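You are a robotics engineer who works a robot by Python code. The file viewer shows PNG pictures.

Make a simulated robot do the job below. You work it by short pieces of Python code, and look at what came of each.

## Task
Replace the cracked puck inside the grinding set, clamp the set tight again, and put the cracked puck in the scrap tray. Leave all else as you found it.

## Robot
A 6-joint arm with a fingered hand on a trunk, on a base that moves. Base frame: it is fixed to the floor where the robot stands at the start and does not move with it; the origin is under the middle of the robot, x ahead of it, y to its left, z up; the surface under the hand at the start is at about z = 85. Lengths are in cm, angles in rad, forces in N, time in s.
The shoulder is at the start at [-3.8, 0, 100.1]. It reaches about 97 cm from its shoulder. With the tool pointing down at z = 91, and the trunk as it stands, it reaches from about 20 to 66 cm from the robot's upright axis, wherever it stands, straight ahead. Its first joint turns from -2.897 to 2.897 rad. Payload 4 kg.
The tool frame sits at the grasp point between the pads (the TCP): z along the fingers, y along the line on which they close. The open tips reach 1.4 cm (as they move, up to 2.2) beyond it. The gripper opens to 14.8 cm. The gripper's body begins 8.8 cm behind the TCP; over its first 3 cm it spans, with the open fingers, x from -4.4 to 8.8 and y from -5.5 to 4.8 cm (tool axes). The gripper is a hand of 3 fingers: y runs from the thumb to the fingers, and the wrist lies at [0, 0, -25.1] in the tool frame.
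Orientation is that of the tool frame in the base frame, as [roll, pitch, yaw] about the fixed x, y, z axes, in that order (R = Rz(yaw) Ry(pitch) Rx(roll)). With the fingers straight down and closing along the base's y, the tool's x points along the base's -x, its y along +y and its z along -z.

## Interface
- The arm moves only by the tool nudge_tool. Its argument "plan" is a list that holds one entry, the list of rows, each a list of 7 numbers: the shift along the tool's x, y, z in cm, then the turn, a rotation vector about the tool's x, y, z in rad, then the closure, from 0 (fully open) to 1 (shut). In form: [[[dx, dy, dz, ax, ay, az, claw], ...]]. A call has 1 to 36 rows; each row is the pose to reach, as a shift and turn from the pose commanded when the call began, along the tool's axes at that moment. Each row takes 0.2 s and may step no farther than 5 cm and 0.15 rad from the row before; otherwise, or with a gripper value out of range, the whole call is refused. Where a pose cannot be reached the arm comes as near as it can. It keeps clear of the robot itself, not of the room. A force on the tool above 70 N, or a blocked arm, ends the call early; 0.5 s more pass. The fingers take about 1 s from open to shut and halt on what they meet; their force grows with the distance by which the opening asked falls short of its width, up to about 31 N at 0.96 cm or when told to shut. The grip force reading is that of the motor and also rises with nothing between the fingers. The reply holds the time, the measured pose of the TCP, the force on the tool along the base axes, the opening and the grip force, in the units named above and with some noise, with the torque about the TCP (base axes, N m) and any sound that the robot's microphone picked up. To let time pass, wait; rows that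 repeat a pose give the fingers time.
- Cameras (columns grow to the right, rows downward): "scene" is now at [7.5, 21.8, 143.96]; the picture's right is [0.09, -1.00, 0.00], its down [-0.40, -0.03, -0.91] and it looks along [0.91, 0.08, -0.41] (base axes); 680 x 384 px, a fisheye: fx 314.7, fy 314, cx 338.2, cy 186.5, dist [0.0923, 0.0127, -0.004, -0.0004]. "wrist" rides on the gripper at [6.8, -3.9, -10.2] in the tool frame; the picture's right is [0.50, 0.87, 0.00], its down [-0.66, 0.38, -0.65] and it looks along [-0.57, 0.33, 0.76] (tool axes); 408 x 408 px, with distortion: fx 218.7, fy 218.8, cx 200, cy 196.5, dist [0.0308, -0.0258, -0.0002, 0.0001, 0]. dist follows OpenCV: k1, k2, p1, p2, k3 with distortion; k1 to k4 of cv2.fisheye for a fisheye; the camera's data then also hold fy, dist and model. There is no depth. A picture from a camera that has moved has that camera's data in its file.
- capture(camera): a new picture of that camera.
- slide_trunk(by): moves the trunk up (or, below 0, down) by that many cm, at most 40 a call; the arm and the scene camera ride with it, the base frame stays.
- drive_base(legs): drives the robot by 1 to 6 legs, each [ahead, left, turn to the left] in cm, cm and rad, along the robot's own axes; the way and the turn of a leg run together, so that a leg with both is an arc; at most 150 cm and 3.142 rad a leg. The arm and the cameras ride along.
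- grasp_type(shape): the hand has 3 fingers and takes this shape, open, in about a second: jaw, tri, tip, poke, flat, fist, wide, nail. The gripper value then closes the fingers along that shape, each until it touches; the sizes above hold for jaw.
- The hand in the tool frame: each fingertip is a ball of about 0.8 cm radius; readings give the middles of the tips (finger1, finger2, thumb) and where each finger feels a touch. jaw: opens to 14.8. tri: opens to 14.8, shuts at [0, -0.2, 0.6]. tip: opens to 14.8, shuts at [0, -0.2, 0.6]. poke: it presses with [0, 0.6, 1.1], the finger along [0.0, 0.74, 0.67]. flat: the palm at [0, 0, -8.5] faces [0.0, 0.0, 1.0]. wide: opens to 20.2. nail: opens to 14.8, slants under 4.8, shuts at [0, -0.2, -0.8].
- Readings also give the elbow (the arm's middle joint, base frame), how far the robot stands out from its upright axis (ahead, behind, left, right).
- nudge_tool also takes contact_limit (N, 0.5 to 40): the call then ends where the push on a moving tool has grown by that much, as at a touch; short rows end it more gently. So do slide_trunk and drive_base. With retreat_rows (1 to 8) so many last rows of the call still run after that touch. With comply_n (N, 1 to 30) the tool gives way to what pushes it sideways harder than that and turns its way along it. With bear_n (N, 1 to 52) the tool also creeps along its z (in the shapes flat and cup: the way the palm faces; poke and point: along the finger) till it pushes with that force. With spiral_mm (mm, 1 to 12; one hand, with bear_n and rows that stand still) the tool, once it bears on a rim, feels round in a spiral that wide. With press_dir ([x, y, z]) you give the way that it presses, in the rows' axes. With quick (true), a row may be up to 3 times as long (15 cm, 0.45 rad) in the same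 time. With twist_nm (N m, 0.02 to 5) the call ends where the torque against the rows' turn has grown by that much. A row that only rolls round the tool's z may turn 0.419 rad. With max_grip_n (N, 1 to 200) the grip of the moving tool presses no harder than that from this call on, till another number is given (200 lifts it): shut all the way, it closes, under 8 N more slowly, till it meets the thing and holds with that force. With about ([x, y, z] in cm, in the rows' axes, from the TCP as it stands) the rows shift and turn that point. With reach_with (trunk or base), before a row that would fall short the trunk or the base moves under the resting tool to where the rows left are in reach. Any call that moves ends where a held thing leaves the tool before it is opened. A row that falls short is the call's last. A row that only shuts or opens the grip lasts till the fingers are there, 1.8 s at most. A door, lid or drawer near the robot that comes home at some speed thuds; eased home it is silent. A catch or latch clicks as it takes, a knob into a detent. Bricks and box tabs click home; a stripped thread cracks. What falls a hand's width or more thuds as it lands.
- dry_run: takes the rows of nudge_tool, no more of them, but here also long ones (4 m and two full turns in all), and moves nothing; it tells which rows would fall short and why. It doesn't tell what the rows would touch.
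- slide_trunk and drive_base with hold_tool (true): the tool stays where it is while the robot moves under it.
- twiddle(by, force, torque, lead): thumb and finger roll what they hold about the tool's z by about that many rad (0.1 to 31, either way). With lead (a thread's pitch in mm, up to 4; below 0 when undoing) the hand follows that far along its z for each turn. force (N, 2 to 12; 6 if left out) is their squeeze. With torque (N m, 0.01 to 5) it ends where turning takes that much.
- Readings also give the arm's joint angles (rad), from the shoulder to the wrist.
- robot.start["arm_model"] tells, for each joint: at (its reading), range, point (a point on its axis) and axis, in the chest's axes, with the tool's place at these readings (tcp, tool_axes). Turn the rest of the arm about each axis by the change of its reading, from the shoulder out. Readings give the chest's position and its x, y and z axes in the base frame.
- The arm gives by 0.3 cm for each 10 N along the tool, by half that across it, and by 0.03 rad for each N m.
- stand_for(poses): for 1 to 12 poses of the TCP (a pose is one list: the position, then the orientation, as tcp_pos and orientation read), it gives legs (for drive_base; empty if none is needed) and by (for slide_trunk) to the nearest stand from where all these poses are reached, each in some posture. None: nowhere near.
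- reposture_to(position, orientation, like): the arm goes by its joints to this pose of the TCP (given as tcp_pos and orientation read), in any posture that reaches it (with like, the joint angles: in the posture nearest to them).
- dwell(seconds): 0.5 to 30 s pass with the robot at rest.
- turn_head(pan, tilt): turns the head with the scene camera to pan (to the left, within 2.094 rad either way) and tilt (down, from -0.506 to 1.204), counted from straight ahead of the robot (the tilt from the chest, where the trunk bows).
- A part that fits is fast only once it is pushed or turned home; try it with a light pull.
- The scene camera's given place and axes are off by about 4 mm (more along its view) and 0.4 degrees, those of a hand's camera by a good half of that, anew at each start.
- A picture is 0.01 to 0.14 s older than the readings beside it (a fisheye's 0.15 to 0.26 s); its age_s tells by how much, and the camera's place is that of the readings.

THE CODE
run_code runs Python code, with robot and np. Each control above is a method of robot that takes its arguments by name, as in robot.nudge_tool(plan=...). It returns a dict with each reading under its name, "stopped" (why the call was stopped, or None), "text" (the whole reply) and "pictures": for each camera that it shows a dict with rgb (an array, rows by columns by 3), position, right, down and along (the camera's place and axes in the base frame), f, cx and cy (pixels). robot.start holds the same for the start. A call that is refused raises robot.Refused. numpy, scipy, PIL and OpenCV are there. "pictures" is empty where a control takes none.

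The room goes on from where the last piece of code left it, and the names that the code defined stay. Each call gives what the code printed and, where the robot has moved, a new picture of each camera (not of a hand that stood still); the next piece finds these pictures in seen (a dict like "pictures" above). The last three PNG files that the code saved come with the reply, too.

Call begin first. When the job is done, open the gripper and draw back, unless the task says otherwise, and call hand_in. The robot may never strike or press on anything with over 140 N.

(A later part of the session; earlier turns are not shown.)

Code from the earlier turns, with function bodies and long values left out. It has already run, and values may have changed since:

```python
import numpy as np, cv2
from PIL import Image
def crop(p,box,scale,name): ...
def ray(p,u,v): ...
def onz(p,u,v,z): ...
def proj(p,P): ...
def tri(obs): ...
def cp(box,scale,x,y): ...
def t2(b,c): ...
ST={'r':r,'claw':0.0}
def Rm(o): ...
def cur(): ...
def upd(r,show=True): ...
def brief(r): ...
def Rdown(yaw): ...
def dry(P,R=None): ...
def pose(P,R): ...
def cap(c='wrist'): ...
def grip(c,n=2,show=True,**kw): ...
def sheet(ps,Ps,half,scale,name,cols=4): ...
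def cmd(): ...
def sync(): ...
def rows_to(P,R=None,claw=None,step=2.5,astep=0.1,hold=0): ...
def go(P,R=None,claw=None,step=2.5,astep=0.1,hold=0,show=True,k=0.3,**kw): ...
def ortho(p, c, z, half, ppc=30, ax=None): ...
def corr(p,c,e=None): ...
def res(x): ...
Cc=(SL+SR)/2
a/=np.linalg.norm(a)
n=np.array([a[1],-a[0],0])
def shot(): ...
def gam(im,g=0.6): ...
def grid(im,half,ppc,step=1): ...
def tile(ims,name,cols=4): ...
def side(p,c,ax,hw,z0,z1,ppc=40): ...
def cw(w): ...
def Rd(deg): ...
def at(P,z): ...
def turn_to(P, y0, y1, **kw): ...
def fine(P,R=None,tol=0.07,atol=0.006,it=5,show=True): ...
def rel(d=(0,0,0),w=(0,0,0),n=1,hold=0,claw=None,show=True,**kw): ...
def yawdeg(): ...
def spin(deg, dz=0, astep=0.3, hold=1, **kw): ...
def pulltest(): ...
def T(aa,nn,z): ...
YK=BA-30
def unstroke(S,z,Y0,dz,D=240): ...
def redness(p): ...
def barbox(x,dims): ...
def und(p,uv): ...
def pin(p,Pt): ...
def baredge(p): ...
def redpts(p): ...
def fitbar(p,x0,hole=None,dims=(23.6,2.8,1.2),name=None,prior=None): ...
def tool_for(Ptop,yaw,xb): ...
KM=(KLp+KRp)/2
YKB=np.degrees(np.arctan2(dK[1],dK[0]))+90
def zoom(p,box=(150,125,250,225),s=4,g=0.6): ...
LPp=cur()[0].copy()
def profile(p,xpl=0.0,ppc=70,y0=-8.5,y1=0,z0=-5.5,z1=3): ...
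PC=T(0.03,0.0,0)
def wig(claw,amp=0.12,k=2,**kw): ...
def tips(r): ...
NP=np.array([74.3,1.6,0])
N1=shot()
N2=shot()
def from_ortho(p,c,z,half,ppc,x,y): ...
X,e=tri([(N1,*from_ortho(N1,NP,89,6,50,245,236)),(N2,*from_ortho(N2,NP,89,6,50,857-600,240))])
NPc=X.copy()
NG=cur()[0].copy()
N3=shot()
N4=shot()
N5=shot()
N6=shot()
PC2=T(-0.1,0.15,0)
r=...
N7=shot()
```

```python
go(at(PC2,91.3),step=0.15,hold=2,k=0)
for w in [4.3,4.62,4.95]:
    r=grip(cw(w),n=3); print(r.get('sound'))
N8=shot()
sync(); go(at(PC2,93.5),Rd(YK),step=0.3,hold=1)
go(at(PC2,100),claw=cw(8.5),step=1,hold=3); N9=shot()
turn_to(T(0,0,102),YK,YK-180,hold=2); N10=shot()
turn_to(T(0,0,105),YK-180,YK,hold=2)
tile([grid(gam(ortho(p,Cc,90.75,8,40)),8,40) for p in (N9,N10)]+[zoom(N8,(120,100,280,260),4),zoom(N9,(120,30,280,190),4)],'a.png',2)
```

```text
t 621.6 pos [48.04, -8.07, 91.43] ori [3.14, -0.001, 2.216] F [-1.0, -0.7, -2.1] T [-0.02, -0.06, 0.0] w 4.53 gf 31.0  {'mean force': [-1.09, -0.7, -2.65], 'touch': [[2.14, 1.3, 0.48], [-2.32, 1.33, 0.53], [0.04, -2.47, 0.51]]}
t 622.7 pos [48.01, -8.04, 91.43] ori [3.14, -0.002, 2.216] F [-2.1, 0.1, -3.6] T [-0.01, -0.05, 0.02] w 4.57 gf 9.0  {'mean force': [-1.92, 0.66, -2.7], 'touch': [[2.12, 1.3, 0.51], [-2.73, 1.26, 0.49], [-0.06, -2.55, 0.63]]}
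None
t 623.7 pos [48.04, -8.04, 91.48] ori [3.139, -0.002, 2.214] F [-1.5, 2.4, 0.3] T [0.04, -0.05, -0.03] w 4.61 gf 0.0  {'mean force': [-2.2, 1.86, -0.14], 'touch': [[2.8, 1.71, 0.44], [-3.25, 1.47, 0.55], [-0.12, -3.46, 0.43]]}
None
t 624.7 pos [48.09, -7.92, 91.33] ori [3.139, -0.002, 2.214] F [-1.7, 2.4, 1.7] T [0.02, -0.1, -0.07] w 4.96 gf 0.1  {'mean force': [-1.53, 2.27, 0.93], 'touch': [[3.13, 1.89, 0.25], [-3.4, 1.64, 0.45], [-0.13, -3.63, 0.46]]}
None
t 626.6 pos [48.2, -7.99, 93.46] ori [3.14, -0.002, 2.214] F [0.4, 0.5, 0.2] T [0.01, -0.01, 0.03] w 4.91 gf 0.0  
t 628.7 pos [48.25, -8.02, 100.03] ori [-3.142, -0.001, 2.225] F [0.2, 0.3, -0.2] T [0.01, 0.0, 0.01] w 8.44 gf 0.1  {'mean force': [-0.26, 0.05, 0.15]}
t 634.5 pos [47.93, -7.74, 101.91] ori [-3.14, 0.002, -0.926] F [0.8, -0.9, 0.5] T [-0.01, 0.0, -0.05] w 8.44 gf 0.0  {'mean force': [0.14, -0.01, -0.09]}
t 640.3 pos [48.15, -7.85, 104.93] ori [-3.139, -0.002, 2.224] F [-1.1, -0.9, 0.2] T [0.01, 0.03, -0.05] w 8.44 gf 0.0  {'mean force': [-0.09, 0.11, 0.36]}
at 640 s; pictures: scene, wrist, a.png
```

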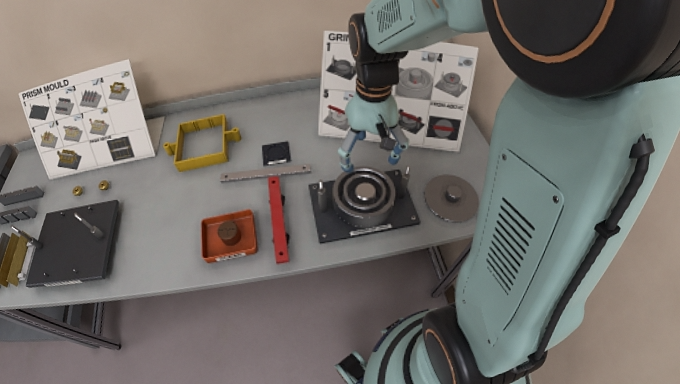

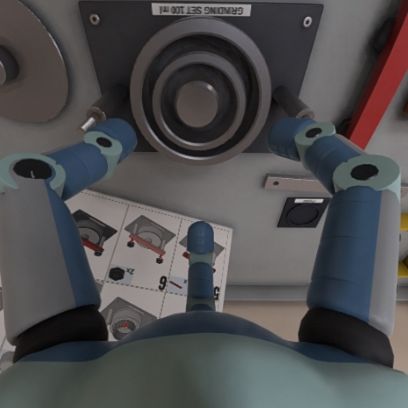

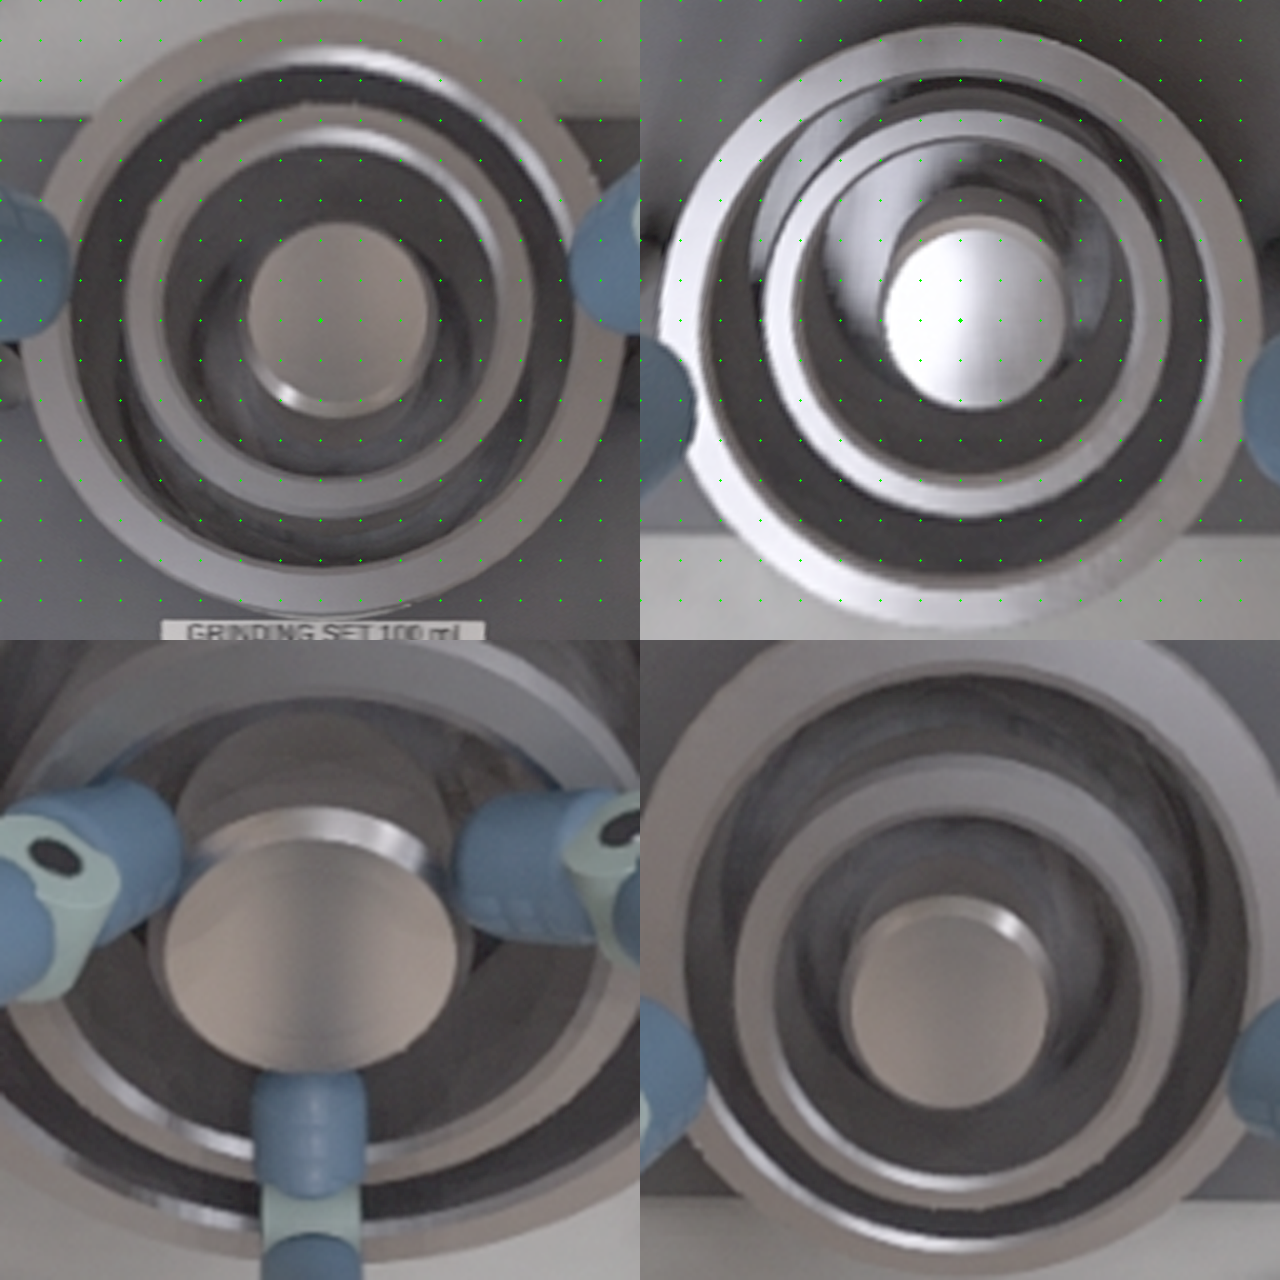

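```python
PC3=T(-0.32,0.15,0)
go(at(PC3,95),claw=cw(5.0),hold=3)
go(at(PC3,92.6),step=0.6,hold=2,contact_limit=4)
fine(at(PC3,92.5),tol=0.12,it=3)
r=go(at(PC3,91.55),step=0.2,hold=2,k=0)
r=grip(cw(4.65),n=3)
r=go(T(0.08,-0.03,91.55),step=0.1,hold=2,k=0); tips(r)
r=grip(cw(5.0),n=3)
sync(); go(T(0,0,93.5),Rd(YK),step=0.3)
go(T(0,0,101),claw=cw(8.5),step=1,hold=3); N9=shot()
turn_to(T(0,0,102),YK,YK-180,hold=2); N10=shot()
turn_to(T(0,0,105),YK-180,YK,hold=2)
tile([grid(gam(ortho(p,Cc,90.75,8,40)),8,40) for p in (N9,N10)],'a.png',2)
```

```text
t 641.9 pos [48.11, -8.3, 95.03] ori [-3.14, -0.003, 2.219] F [-0.1, -0.4, 0.2] T [0.02, 0.02, -0.02] w 4.99 gf 0.2  {'mean force': [0.17, -0.13, -0.4]}
t 643.4 pos [47.95, -8.07, 92.54] ori [-3.14, -0.001, 2.219] F [-0.2, -0.3, 0.3] T [-0.01, -0.02, 0.01] w 5.01 gf 0.0  {'mean force': [0.34, 0.0, -0.08]}
  fine [-0.05 -0.08 -0.21]
  fine [0.05 0.06 0.06]
t 644.5 pos [47.98, -8.23, 92.44] ori [3.141, 0.005, 2.22] F [1.2, -0.6, -0.2] T [0.0, -0.01, 0.02] w 5.01 gf 0.0  
t 645.9 pos [47.99, -8.12, 91.54] ori [-3.14, 0.007, 2.221] F [1.4, 3.0, 3.7] T [-0.05, 0.05, -0.02] w 4.92 gf 0.0  {'mean force': [0.76, 1.72, 4.68], 'touch': [[2.64, 1.43, 0.59], [-3.75, 2.2, 0.45], [-0.08, -3.68, 0.59]]}
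t 647.2 pos [47.96, -8.27, 91.44] ori [-3.142, 0.007, 2.221] F [-0.2, 1.3, 3.0] T [0.02, 0.01, 0.03] w 4.84 gf 5.2  {'mean force': [0.24, 1.1, 2.96], 'touch': [[2.16, 1.32, 0.52], [-2.19, 1.19, 0.62], [-0.1, -2.7, 0.59]]}
t 649.1 pos [48.08, -7.86, 91.51] ori [3.14, 0.006, 2.221] F [-0.1, -2.3, 0.9] T [0.02, -0.01, 0.02] w 4.82 gf 5.5  {'mean force': [0.33, -2.26, 1.0], 'touch': [[2.58, 1.46, 0.52], [-2.17, 1.1, 0.7], [-0.03, -2.44, 0.62]]}
   tips [[2.62, 1.38, 0.54], [-2.67, 1.52, 0.51], [-0.01, -3.04, 0.54]]  z [90.956 91.018 90.965]
t 650.0 pos [48.07, -7.82, 91.53] ori [3.14, 0.006, 2.221] F [0.9, -2.4, 1.9] T [0.06, -0.03, 0.0] w 5.08 gf 0.0  {'mean force': [0.46, -1.76, 0.88], 'touch': [[2.98, 1.71, 0.45], [-2.35, 1.05, 0.6], [-0.12, -2.59, 0.62]]}
t 651.7 pos [47.94, -7.87, 93.33] ori [-3.141, -0.003, 2.211] F [-0.9, 0.2, 0.2] T [0.03, -0.01, 0.0] w 5.01 gf 0.1  
t 654.0 pos [47.9, -7.7, 100.84] ori [-3.141, -0.003, 2.211] F [0.8, 0.5, 0.3] T [0.03, -0.02, 0.01] w 8.41 gf 0.1  {'mean force': [0.05, 0.11, 0.02]}
t 659.8 pos [47.94, -8.0, 101.97] ori [3.141, 0.003, -0.924] F [0.2, 0.0, -0.2] T [0.01, 0.01, -0.02] w 8.41 gf 0.1  {'mean force': [0.13, -0.2, -0.07]}
t 665.6 pos [47.92, -7.75, 104.9] ori [-3.141, 0.003, 2.224] F [-0.4, 0.7, 0.0] T [-0.02, 0.01, -0.02] w 8.41 gf 0.0  {'mean force': [-0.07, 0.15, -0.02]}
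at 666 s; pictures: scene, wrist, a.png
```

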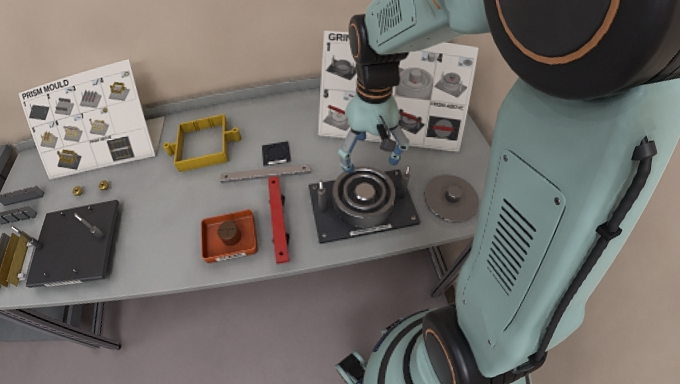

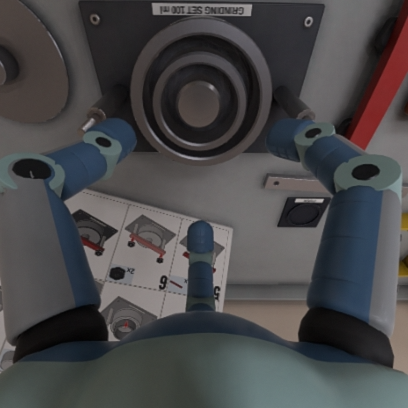

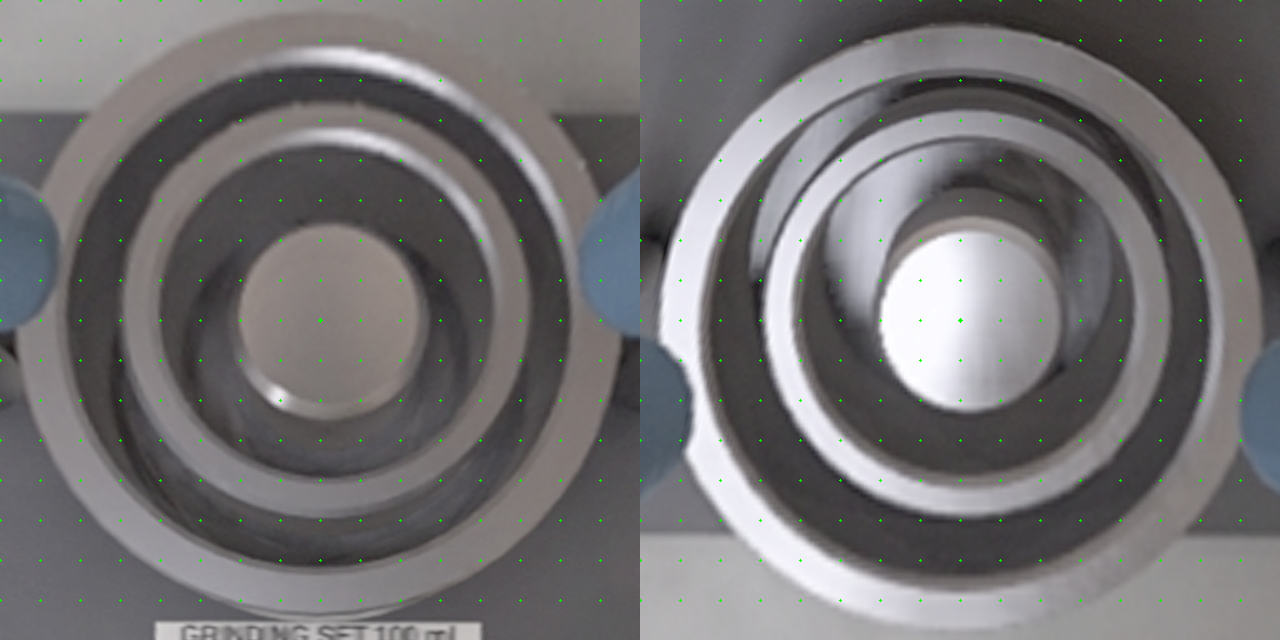

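```python
LQ=LPp+np.array([0.07,-0.03,0])
go(at(LQ,105),claw=cw(5.8))
go(at(LQ,92),hold=2); M1=shot()
go(at(LQ,87.5),step=0.6,hold=2,contact_limit=5)
grip(cw(4.4),n=2); r=grip(1,n=3); tips(r); LG2=cur()[0].copy()
sync(); r=go(at(LG2,89.5),Rd(YK),step=0.3,hold=2); M2=shot()
go(at(LG2,104),step=1.2)
go(T(0,0,104),step=1.3)
go(T(0,0,97),step=1.0,hold=2,contact_limit=6)
M3=shot()
tile([grid(gam(ortho(M1,LQ,88.1,8,40)),8,40),grid(gam(ortho(M3,Cc,cur()[0][2]-1.85,8,40)),8,40)],'a.png',2)
```

```text
t 668.2 pos [36.23, -28.3, 104.94] ori [3.141, 0.004, 2.221] F [0.3, 0.2, -0.9] T [-0.04, 0.02, -0.01] w 5.78 gf 0.0  
t 669.9 pos [36.24, -28.23, 91.93] ori [3.141, 0.0, 2.22] F [0.9, -1.6, 1.0] T [-0.03, -0.02, -0.02] w 5.78 gf 0.1  {'mean force': [0.13, -0.39, -0.85]}
t 672.2 pos [36.24, -28.41, 87.47] ori [3.141, 0.0, 2.22] F [-0.2, 0.5, 0.0] T [-0.03, 0.0, -0.02] w 5.78 gf 0.1  {'mean force': [0.34, -0.17, 0.18]}
t 673.5 pos [36.24, -28.42, 87.47] ori [3.141, 0.0, 2.22] F [0.1, -0.5, 0.4] T [-0.01, -0.04, 0.0] w 4.53 gf 0.2  {'mean force': [-0.01, 0.18, -0.14]}
t 674.9 pos [36.19, -28.47, 87.39] ori [3.141, 0.0, 2.22] F [-0.7, -0.5, 0.4] T [0.02, 0.0, -0.03] w 3.44 gf 22.0  {'mean force': [-0.08, 0.04, 0.23], 'touch': [[1.67, 0.99, 0.47], [-1.46, 1.01, 0.55], [0.03, -1.8, 0.53]]}
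   tips [[2.15, 1.23, 0.53], [-2.01, 1.15, 0.56], [0.0, -2.31, 0.42]]  z [86.861 86.831 86.969]
t 677.0 pos [36.39, -28.28, 89.52] ori [-3.141, 0.002, 2.212] F [-0.9, -0.3, -11.3] T [-0.03, -0.01, 0.0] w 3.41 gf 31.1  {'mean force': [0.12, 0.57, -11.74], 'touch': [[1.71, 1.01, 0.46], [-1.62, 1.0, 0.53], [0.0, -1.7, 0.52]]}
t 680.1 pos [36.1, -28.25, 104.15] ori [-3.14, 0.002, 2.212] F [0.0, 0.4, -12.0] T [-0.03, 0.0, 0.04] w 3.41 gf 31.2  {'touch': [[1.81, 1.0, 0.53], [-1.63, 0.83, 0.55], [0.02, -1.85, 0.56]]}
t 684.3 pos [48.0, -7.94, 104.06] ori [3.138, -0.001, 2.221] F [-0.7, -0.1, -10.6] T [-0.02, -0.02, 0.02] w 3.39 gf 31.1  {'touch': [[1.81, 1.0, 0.51], [-1.55, 0.98, 0.49], [-0.04, -1.7, 0.5]]}
t 687.7 pos [47.91, -7.77, 97.03] ori [3.136, -0.001, 2.221] F [0.0, 0.2, -11.8] T [-0.02, 0.01, 0.0] w 3.41 gf 30.5  {'mean force': [0.13, -0.62, -11.85], 'touch': [[1.84, 1.03, 0.48], [-1.58, 1.0, 0.51], [0.03, -1.63, 0.48]]}
at 688 s; pictures: scene, wrist, a.png
```

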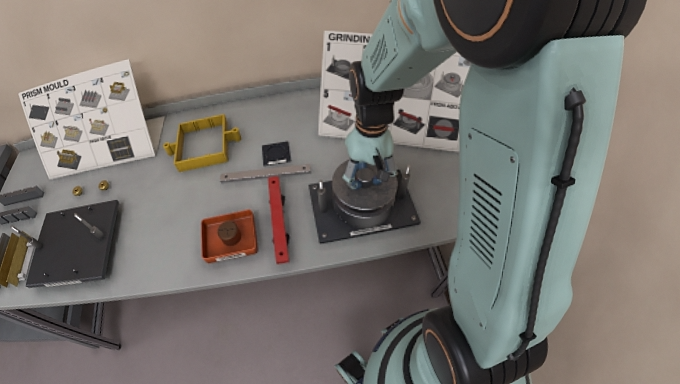

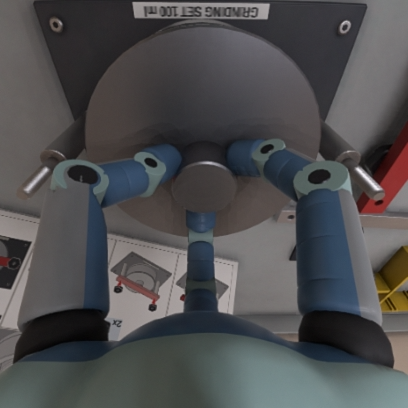

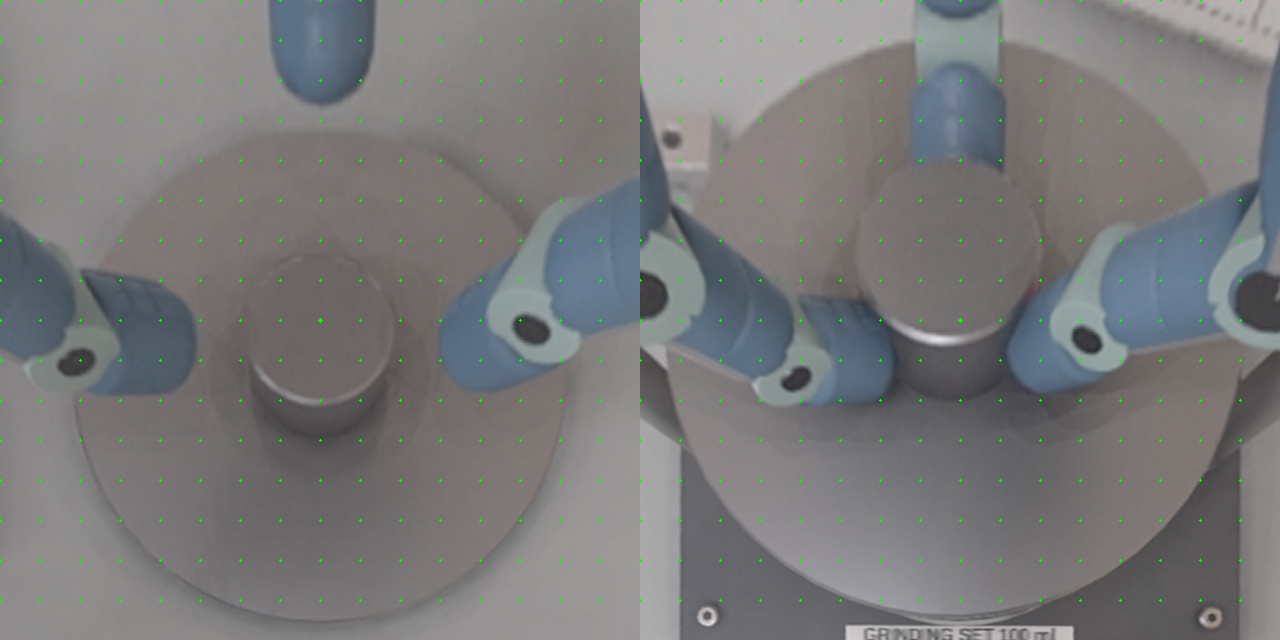

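```python
LT=T(-0.12,0.03,0)
go(at(LT,94.8),step=0.5,hold=2,contact_limit=6)
fine(at(LT,94.7),tol=0.12,it=3)
for z in [94.2,93.9,93.6,93.3]:
    r=go(at(LT,z),step=0.12,hold=2,k=0)
    if r['mean force'][2]>0: break
M4=shot(); crop(M4,(0,0,408,408),2.5,'a.png')
```

```text
t 689.6 pos [47.99, -7.87, 94.89] ori [3.138, -0.001, 2.221] F [-0.5, 0.1, -11.5] T [-0.06, 0.0, -0.03] w 3.39 gf 31.2  {'mean force': [0.04, 0.19, -11.26], 'touch': [[1.75, 0.95, 0.48], [-1.6, 1.0, 0.51], [0.01, -1.72, 0.51]]}
  fine [ 0.08  0.03 -0.14]
  fine [-0.2  -0.    0.04]
  fine [0.21 0.04 0.1 ]
t 692.3 pos [47.78, -7.97, 94.6] ori [-3.14, -0.002, 2.217] F [-0.2, -0.4, -10.3] T [-0.01, 0.02, -0.02] w 3.4 gf 31.2  {'touch': [[1.79, 1.01, 0.47], [-1.57, 1.03, 0.48], [-0.03, -1.73, 0.5]]}
t 694.2 pos [47.89, -8.0, 94.22] ori [-3.14, -0.002, 2.217] F [0.1, -0.5, -11.5] T [-0.02, -0.01, 0.03] w 3.4 gf 31.8  {'mean force': [0.16, -0.15, -11.63], 'touch': [[1.77, 1.0, 0.55], [-1.5, 0.97, 0.49], [0.02, -1.68, 0.47]]}
t 695.7 pos [47.96, -7.95, 93.83] ori [3.141, -0.004, 2.217] F [-0.3, -0.1, -11.1] T [0.07, 0.0, 0.0] w 3.43 gf 30.8  {'mean force': [0.07, 0.02, -10.23], 'touch': [[1.75, 1.0, 0.45], [-1.6, 1.06, 0.51], [-0.02, -1.73, 0.48]]}
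t 697.2 pos [47.93, -7.93, 93.79] ori [3.141, -0.004, 2.217] F [-0.3, -0.7, -3.2] T [0.06, 0.0, 0.0] w 3.42 gf 31.1  {'mean force': [-0.66, 0.03, -3.4], 'touch': [[1.83, 0.97, 0.56], [-1.51, 0.99, 0.4], [0.02, -1.68, 0.55]]}
t 698.7 pos [47.8, -8.06, 93.82] ori [3.141, -0.002, 2.217] F [-1.5, 0.2, 4.7] T [0.09, 0.0, -0.02] w 3.46 gf 30.9  {'mean force': [-0.03, -0.35, 5.24], 'touch': [[1.82, 0.98, 0.55], [-1.52, 1.05, 0.46], [0.05, -1.65, 0.46]]}
at 699 s; pictures: scene, wrist, a.png
```

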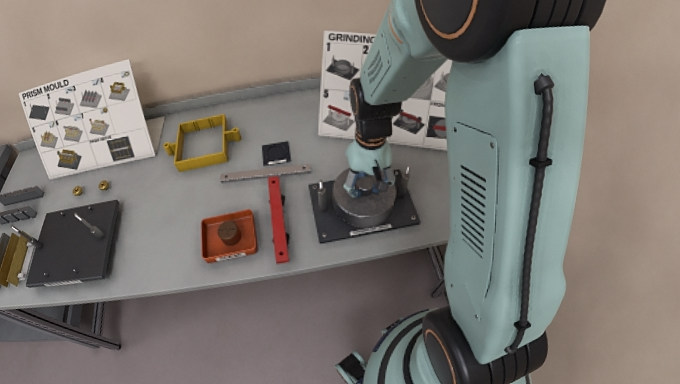

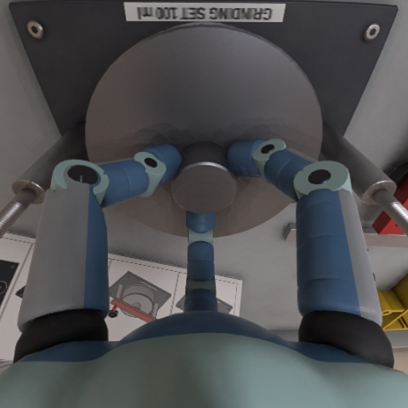

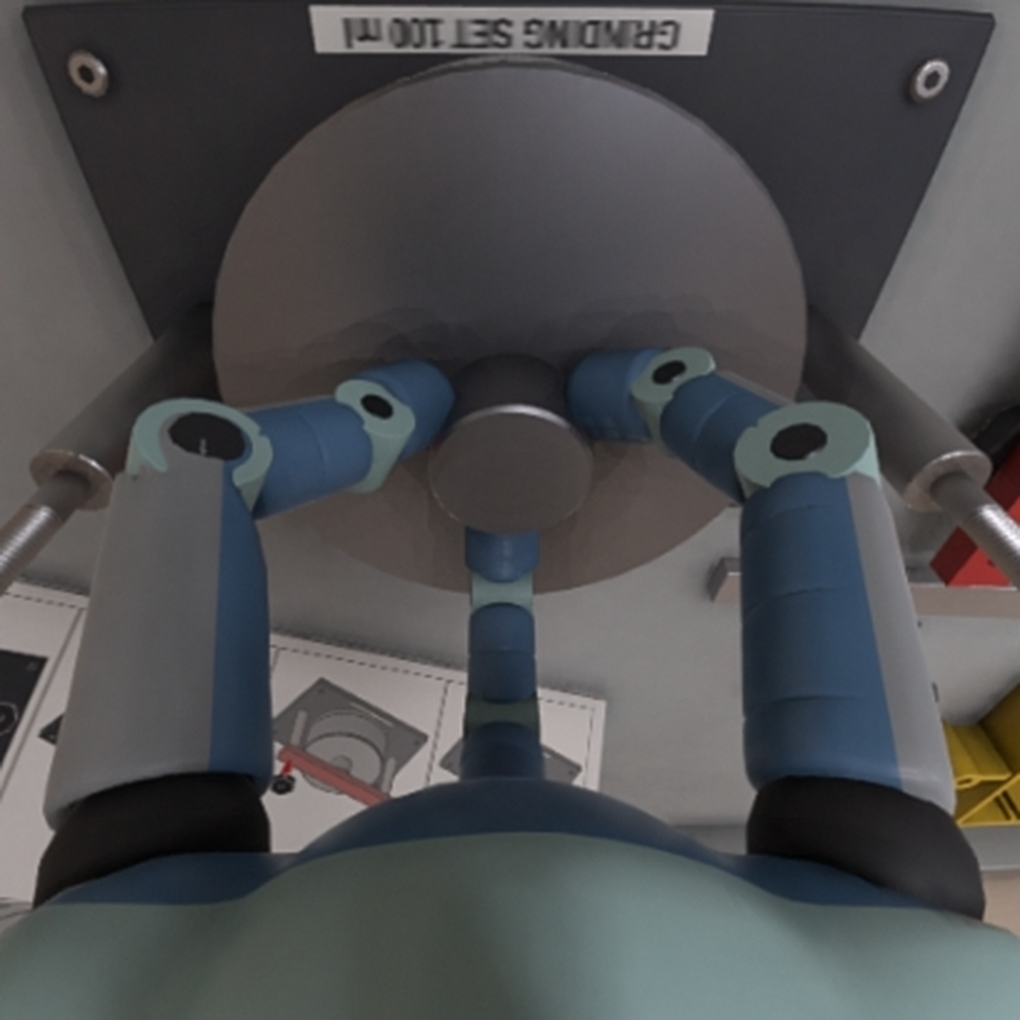

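```python
LOG=[]
for da,dn in [(0,0),(0.35,0),(0.7,0),(0,0),(-0.35,0),(-0.7,0),(0,0),(0,0.35),(0,0.7),(0,0),(0,-0.35),(0,-0.7),(0,0)]:
    r=go(at(LT+da*a+dn*n,93.55),step=0.12,hold=2,k=0,show=False)
    p=cur()[0];F=np.array(r['mean force'])
    print((da,dn),'pos a,n,z',round((p-Cc)@a,2),round((p-Cc)@n,2),p[2],'F',round(F@a,1),round(F@n,1),F[2],r['wrist_torque'])
```

```text
(0, 0) pos a,n,z -0.31 -0.11 93.84 F -1.0 2.3 0.2 [0.07, 0.0, -0.01]
(0.35, 0) pos a,n,z 0.05 -0.09 93.77 F -4.7 0.6 0.17 [0.01, 0.05, 0.02]
(0.7, 0) pos a,n,z 0.2 -0.13 93.89 F -10.0 2.0 0.01 [-0.08, 0.07, 0.06]
(0, 0) pos a,n,z -0.04 -0.12 93.73 F 3.1 0.8 -0.3 [0.05, -0.01, -0.07]
(-0.35, 0) pos a,n,z -0.39 -0.06 93.81 F 4.1 2.2 -0.17 [0.06, 0.01, -0.03]
(-0.7, 0) pos a,n,z -0.53 -0.06 93.74 F 9.8 0.8 0.17 [0.12, -0.01, -0.08]
(0, 0) pos a,n,z -0.32 -0.05 93.73 F -3.5 -0.2 0.25 [0.02, 0.07, -0.03]
(0, 0.35) pos a,n,z -0.15 0.19 93.87 F -0.9 -3.1 0.53 [-0.01, 0.03, -0.04]
(0, 0.7) pos a,n,z -0.1 0.37 93.84 F -0.5 -6.4 1.15 [0.07, 0.05, -0.03]
(0, 0) pos a,n,z -0.15 -0.16 93.9 F 0.3 3.0 -0.47 [0.0, 0.04, 0.0]
(0, -0.35) pos a,n,z -0.15 -0.16 93.81 F -1.4 5.1 -2.61 [0.01, 0.0, 0.04]
(0, -0.7) pos a,n,z -0.11 -0.29 93.84 F -0.6 10.7 -0.97 [-0.05, 0.0, 0.03]
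(0, 0) pos a,n,z -0.16 -0.18 93.73 F -2.1 -1.6 -0.27 [-0.02, 0.04, -0.04]
at 721 s; pictures: scene, wrist
```

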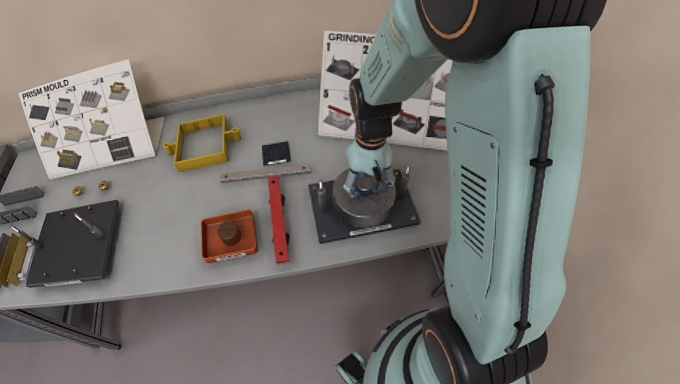

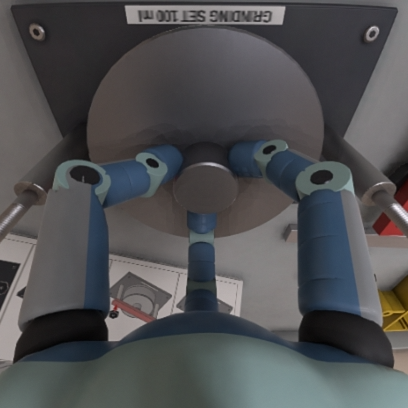

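```python
r=go(at(LT-0.03*a+0.15*n,93.7),step=0.1,hold=2,k=0); p=cur()[0]; print((p-Cc)@a,(p-Cc)@n)
r=go(at(LT-0.03*a+0.05*n,93.55),step=0.1,hold=2,k=0); p=cur()[0]; print((p-Cc)@a,(p-Cc)@n)
grip(cw(5.8),n=3)
sync(); go(T(0,0,97),Rd(YK),step=0.7)
go(T(0,0,101),claw=cw(7),hold=2); L7=shot()
turn_to(T(0,0,101),YK,YK-180,hold=2); L8=shot()
turn_to(T(0,0,106),YK-180,YK,hold=2)
tile([grid(gam(ortho(p,Cc,z,8,40)),8,40) for p,z in [(L7,91.8),(L8,91.8),(L7,94.5),(L8,94.5)]],'a.png',2)
```

```text
t 722.1 pos [47.98, -8.0, 93.83] ori [-3.141, -0.004, 2.219] F [-1.5, 0.5, -6.3] T [0.04, 0.05, -0.03] w 3.48 gf 30.4  {'mean force': [-1.51, 0.61, -5.87], 'touch': [[1.76, 1.08, 0.56], [-1.48, 1.08, 0.42], [0.04, -1.76, 0.45]]}
-0.18519679356659002 0.04377875114644918
t 723.4 pos [47.97, -8.01, 93.8] ori [-3.141, -0.004, 2.219] F [-0.3, 0.7, -1.0] T [0.03, 0.0, 0.0] w 3.45 gf 30.6  {'mean force': [-0.67, -0.3, -0.52], 'touch': [[1.85, 1.08, 0.46], [-1.52, 1.04, 0.36], [0.0, -1.53, 0.55]]}
-0.1983001254952209 0.03845872366831734
t 725.9 pos [47.97, -8.01, 93.84] ori [-3.141, -0.002, 2.219] F [0.4, 0.0, 0.0] T [-0.01, -0.03, 0.01] w 5.74 gf 0.1  {'mean force': [-0.29, 0.07, -1.13]}
t 727.3 pos [47.94, -7.87, 96.6] ori [3.14, -0.002, 2.219] F [0.8, -0.3, 0.4] T [0.02, 0.02, 0.0] w 5.81 gf 0.1  
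t 728.4 pos [47.9, -7.68, 100.82] ori [-3.141, -0.002, 2.219] F [0.5, -0.5, -0.6] T [0.02, -0.02, 0.01] w 6.91 gf 0.1  {'mean force': [0.03, 0.03, 0.53]}
t 734.1 pos [48.11, -7.81, 100.84] ori [-3.14, -0.002, -0.927] F [0.4, 0.7, -0.1] T [-0.03, 0.02, -0.02] w 6.92 gf 0.0  {'mean force': [0.52, -0.29, 0.05]}
t 739.9 pos [48.04, -7.88, 105.99] ori [3.141, 0.003, 2.222] F [0.0, -1.8, 0.0] T [0.01, 0.01, -0.01] w 6.92 gf 0.1  {'mean force': [0.0, -0.17, -0.03]}
at 740 s; pictures: scene, wrist, a.png
```

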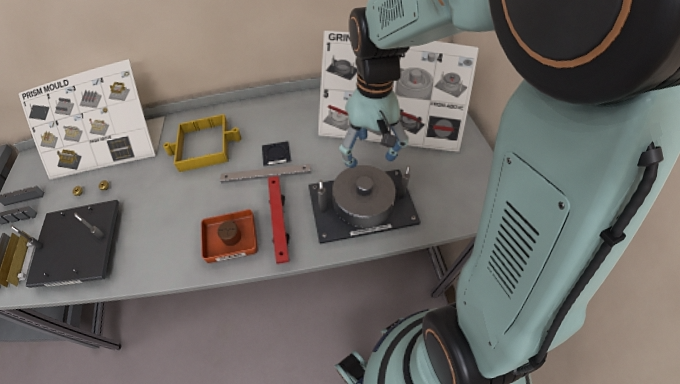

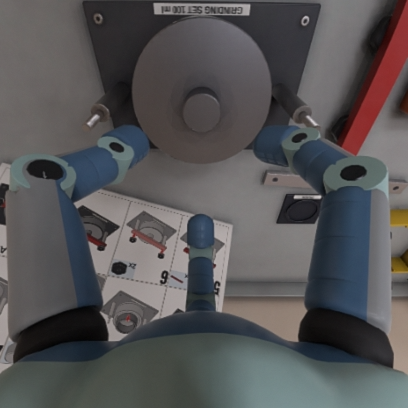

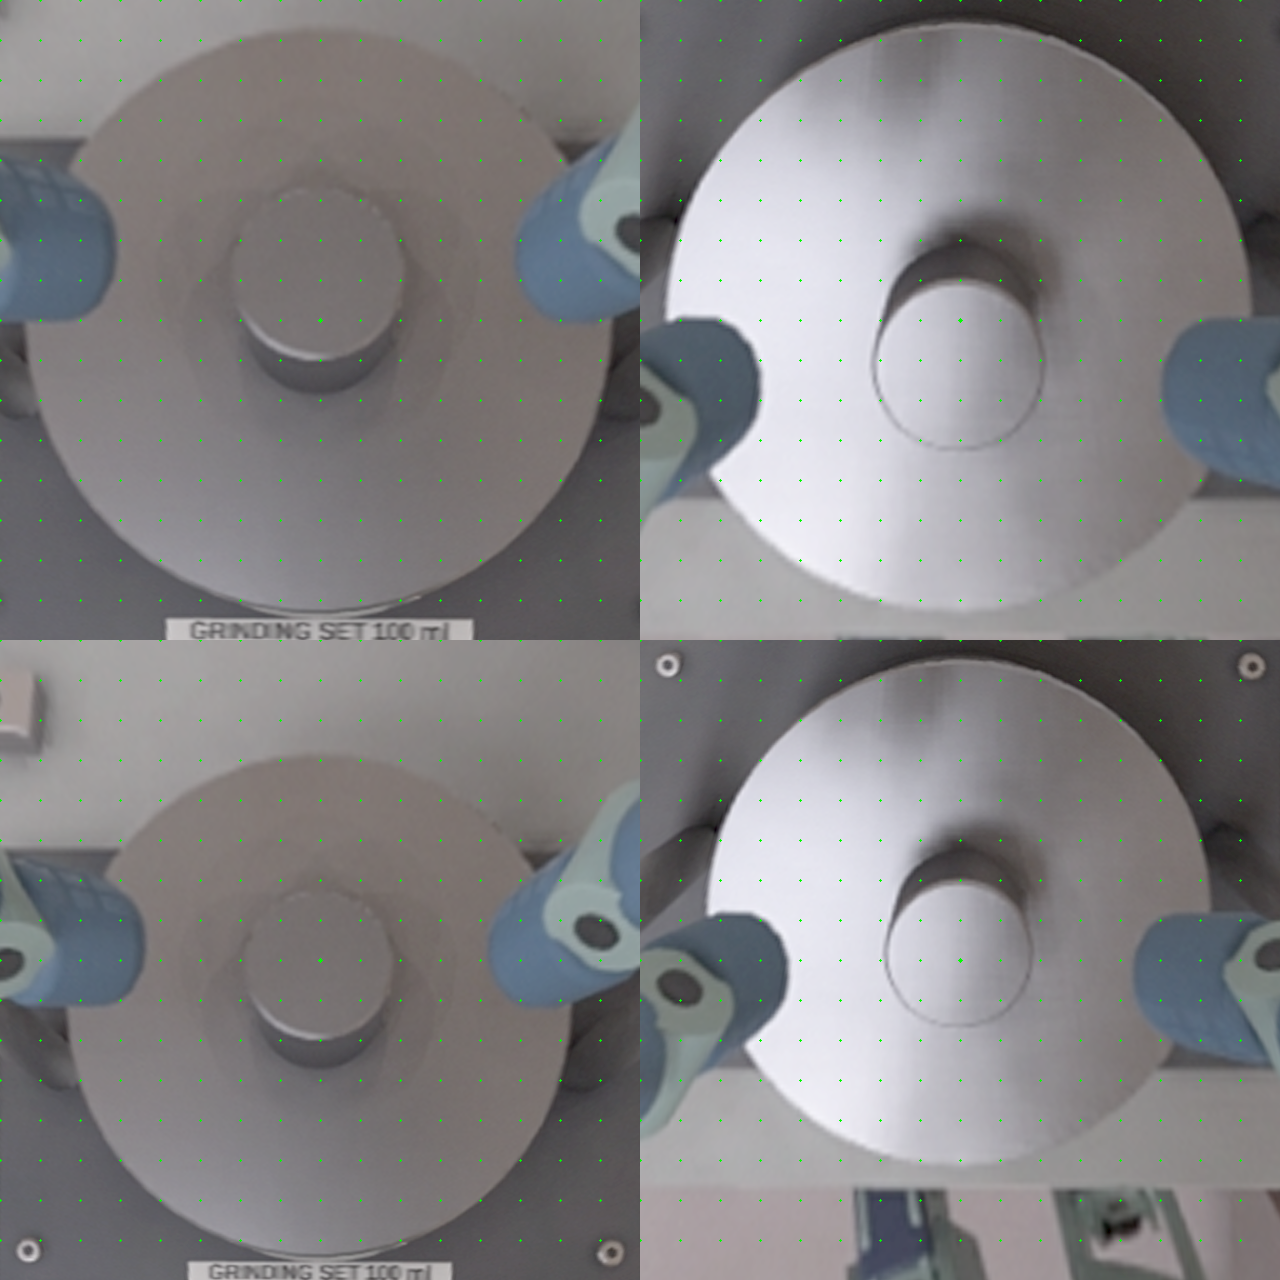

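```python
upd(robot.grasp_type(shape='jaw'),False); ST['claw']=0
go(at(KM-6*n+3*a,104),Rd(YKB),claw=cw(7.5),hold=3,astep=0.14); BV1=shot()
go(at(KM-5*n+3*a,97),hold=3); BV2=shot()
tile([grid(gam(ortho(p,KM,87.7,13,24)),13,24) for p in (BV1,BV2)],'a.png',2)
```

```text
t 743.8 pos [51.4, 17.0, 104.02] ori [3.14, -0.001, 2.726] F [-0.1, 0.9, 0.3] T [0.0, 0.03, -0.02] w 7.47 gf 0.1  {'mean force': [0.31, 0.27, -0.2]}
t 745.1 pos [52.36, 16.73, 97.02] ori [3.14, -0.001, 2.726] F [-1.2, -0.8, 0.3] T [-0.03, -0.01, 0.04] w 7.48 gf 0.1  {'mean force': [0.44, -0.19, -0.58]}
at 745 s; pictures: scene, wrist, a.png
```

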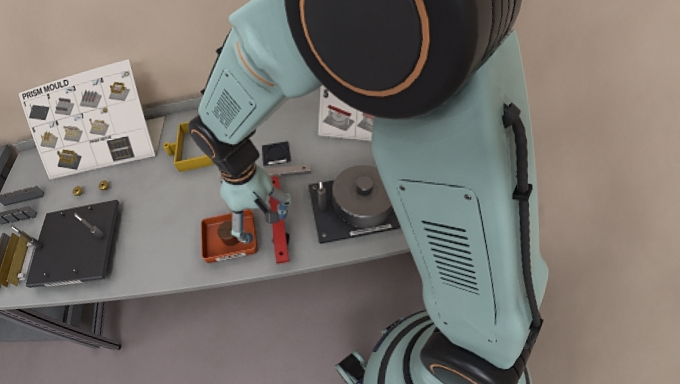

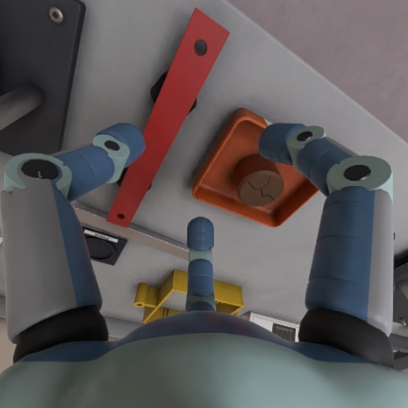

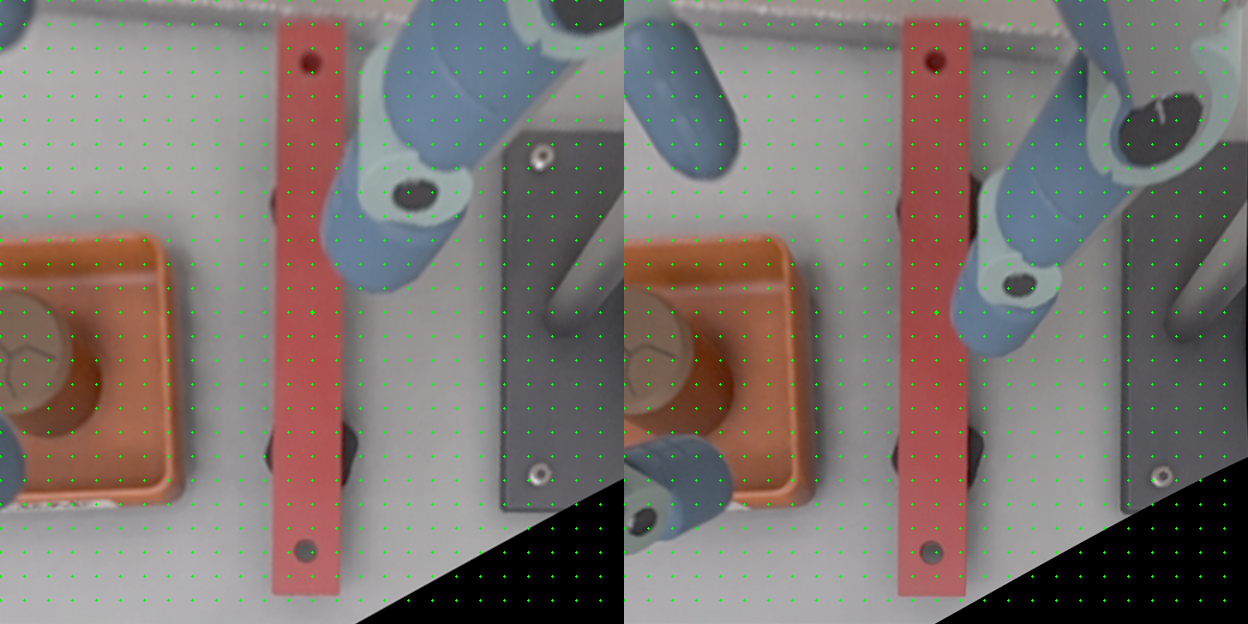

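```python
oA=[(BV1,*from_ortho(BV1,KM,87.7,13,24,310.5,62)),(BV2,*from_ortho(BV2,KM,87.7,13,24,935.5-624,61))]
oB=[(BV1,*from_ortho(BV1,KM,87.7,13,24,305,551)),(BV2,*from_ortho(BV2,KM,87.7,13,24,931.5-624,552.5))]
for z in [87.9,88.1,88.3]:
    HA=np.mean([onz(*o,z) for o in oA],0);HB=np.mean([onz(*o,z) for o in oB],0); print(z,HA,HB,np.linalg.norm(HA-HB))
HA=np.mean([onz(*o,88.15) for o in oA],0);HB=np.mean([onz(*o,88.15) for o in oB],0)
BC=(HA+HB)/2; d=HA-HB; YG=np.degrees(np.arctan2(d[1],d[0]))+90; print(BC,YG)
yv=Rd(YG)[:,1]
GP=BC+0.6*yv
go(at(GP,93),Rd(YG),claw=cw(5.6),hold=3)
go(at(GP,89.5),step=0.7,hold=2,contact_limit=4)
go(at(GP,88.0),step=0.4,hold=2,contact_limit=4)
fine(at(GP,88.0),tol=0.12,it=3)
for w in [4.6,4.0]:
    r=grip(cw(w),n=3); tips(r)
BV3=shot(); crop(BV3,(0,0,408,408),2.5,'a.png')
```

```text
87.9 [65.079  7.899 87.9  ] [46.504 15.957 87.9  ] 20.247921993723576
88.1 [64.889  7.97  88.1  ] [46.48  15.956 88.1  ] 20.066824017050738
88.3 [64.7   8.04 88.3 ] [46.457 15.954 88.3  ] 19.8857260404749
[55.658 11.971 88.15 ] 66.54754051942311
t 746.6 pos [55.93, 12.65, 92.91] ori [3.14, -0.001, 2.726] F [0.2, -0.2, 0.2] T [-0.01, 0.0, 0.0] w 5.55 gf 0.0  {'mean force': [0.02, -0.28, -0.13]}
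t 748.6 pos [55.71, 12.37, 89.4] ori [3.14, 0.0, 2.735] F [1.1, 0.8, -0.3] T [0.0, 0.01, 0.01] w 5.62 gf 0.0  {'mean force': [-0.29, -0.4, 0.07]}
t 750.0 pos [55.73, 12.47, 88.16] ori [3.14, 0.0, 2.735] F [0.3, 0.3, -0.1] T [0.05, 0.01, 0.01] w 5.62 gf 0.2  {'mean force': [0.05, -0.01, 0.02]}
  fine [-0.05 -0.01 -0.02]
t 750.5 pos [55.95, 12.53, 88.02] ori [3.14, 0.0, 2.735] F [-0.1, -0.3, -0.7] T [-0.01, -0.03, 0.01] w 5.62 gf 0.1  
t 752.0 pos [55.93, 12.52, 88.02] ori [3.14, 0.0, 2.735] F [-0.9, 0.1, -0.5] T [-0.04, 0.02, 0.03] w 4.74 gf 0.1  {'mean force': [-0.17, 0.14, 0.06]}
   tips [[2.62, 1.55, 0.55], [-2.65, 1.56, 0.58], [-0.02, -3.12, 0.62]]  z [87.472 87.442 87.395]
t 753.7 pos [55.92, 12.51, 88.05] ori [3.14, 0.0, 2.735] F [0.1, -0.9, 1.5] T [-0.03, 0.03, -0.02] w 4.05 gf 0.6  {'mean force': [-0.14, 0.26, 0.59], 'touch': [[2.37, 0.62, 0.48], [-2.22, 0.6, 0.45], [-0.03, -2.22, 0.55]]}
   tips [[2.29, 1.35, 0.48], [-2.25, 1.33, 0.46], [0.04, -2.81, 0.64]]  z [87.572 87.592 87.406]
at 754 s; pictures: scene, wrist, a.png
```

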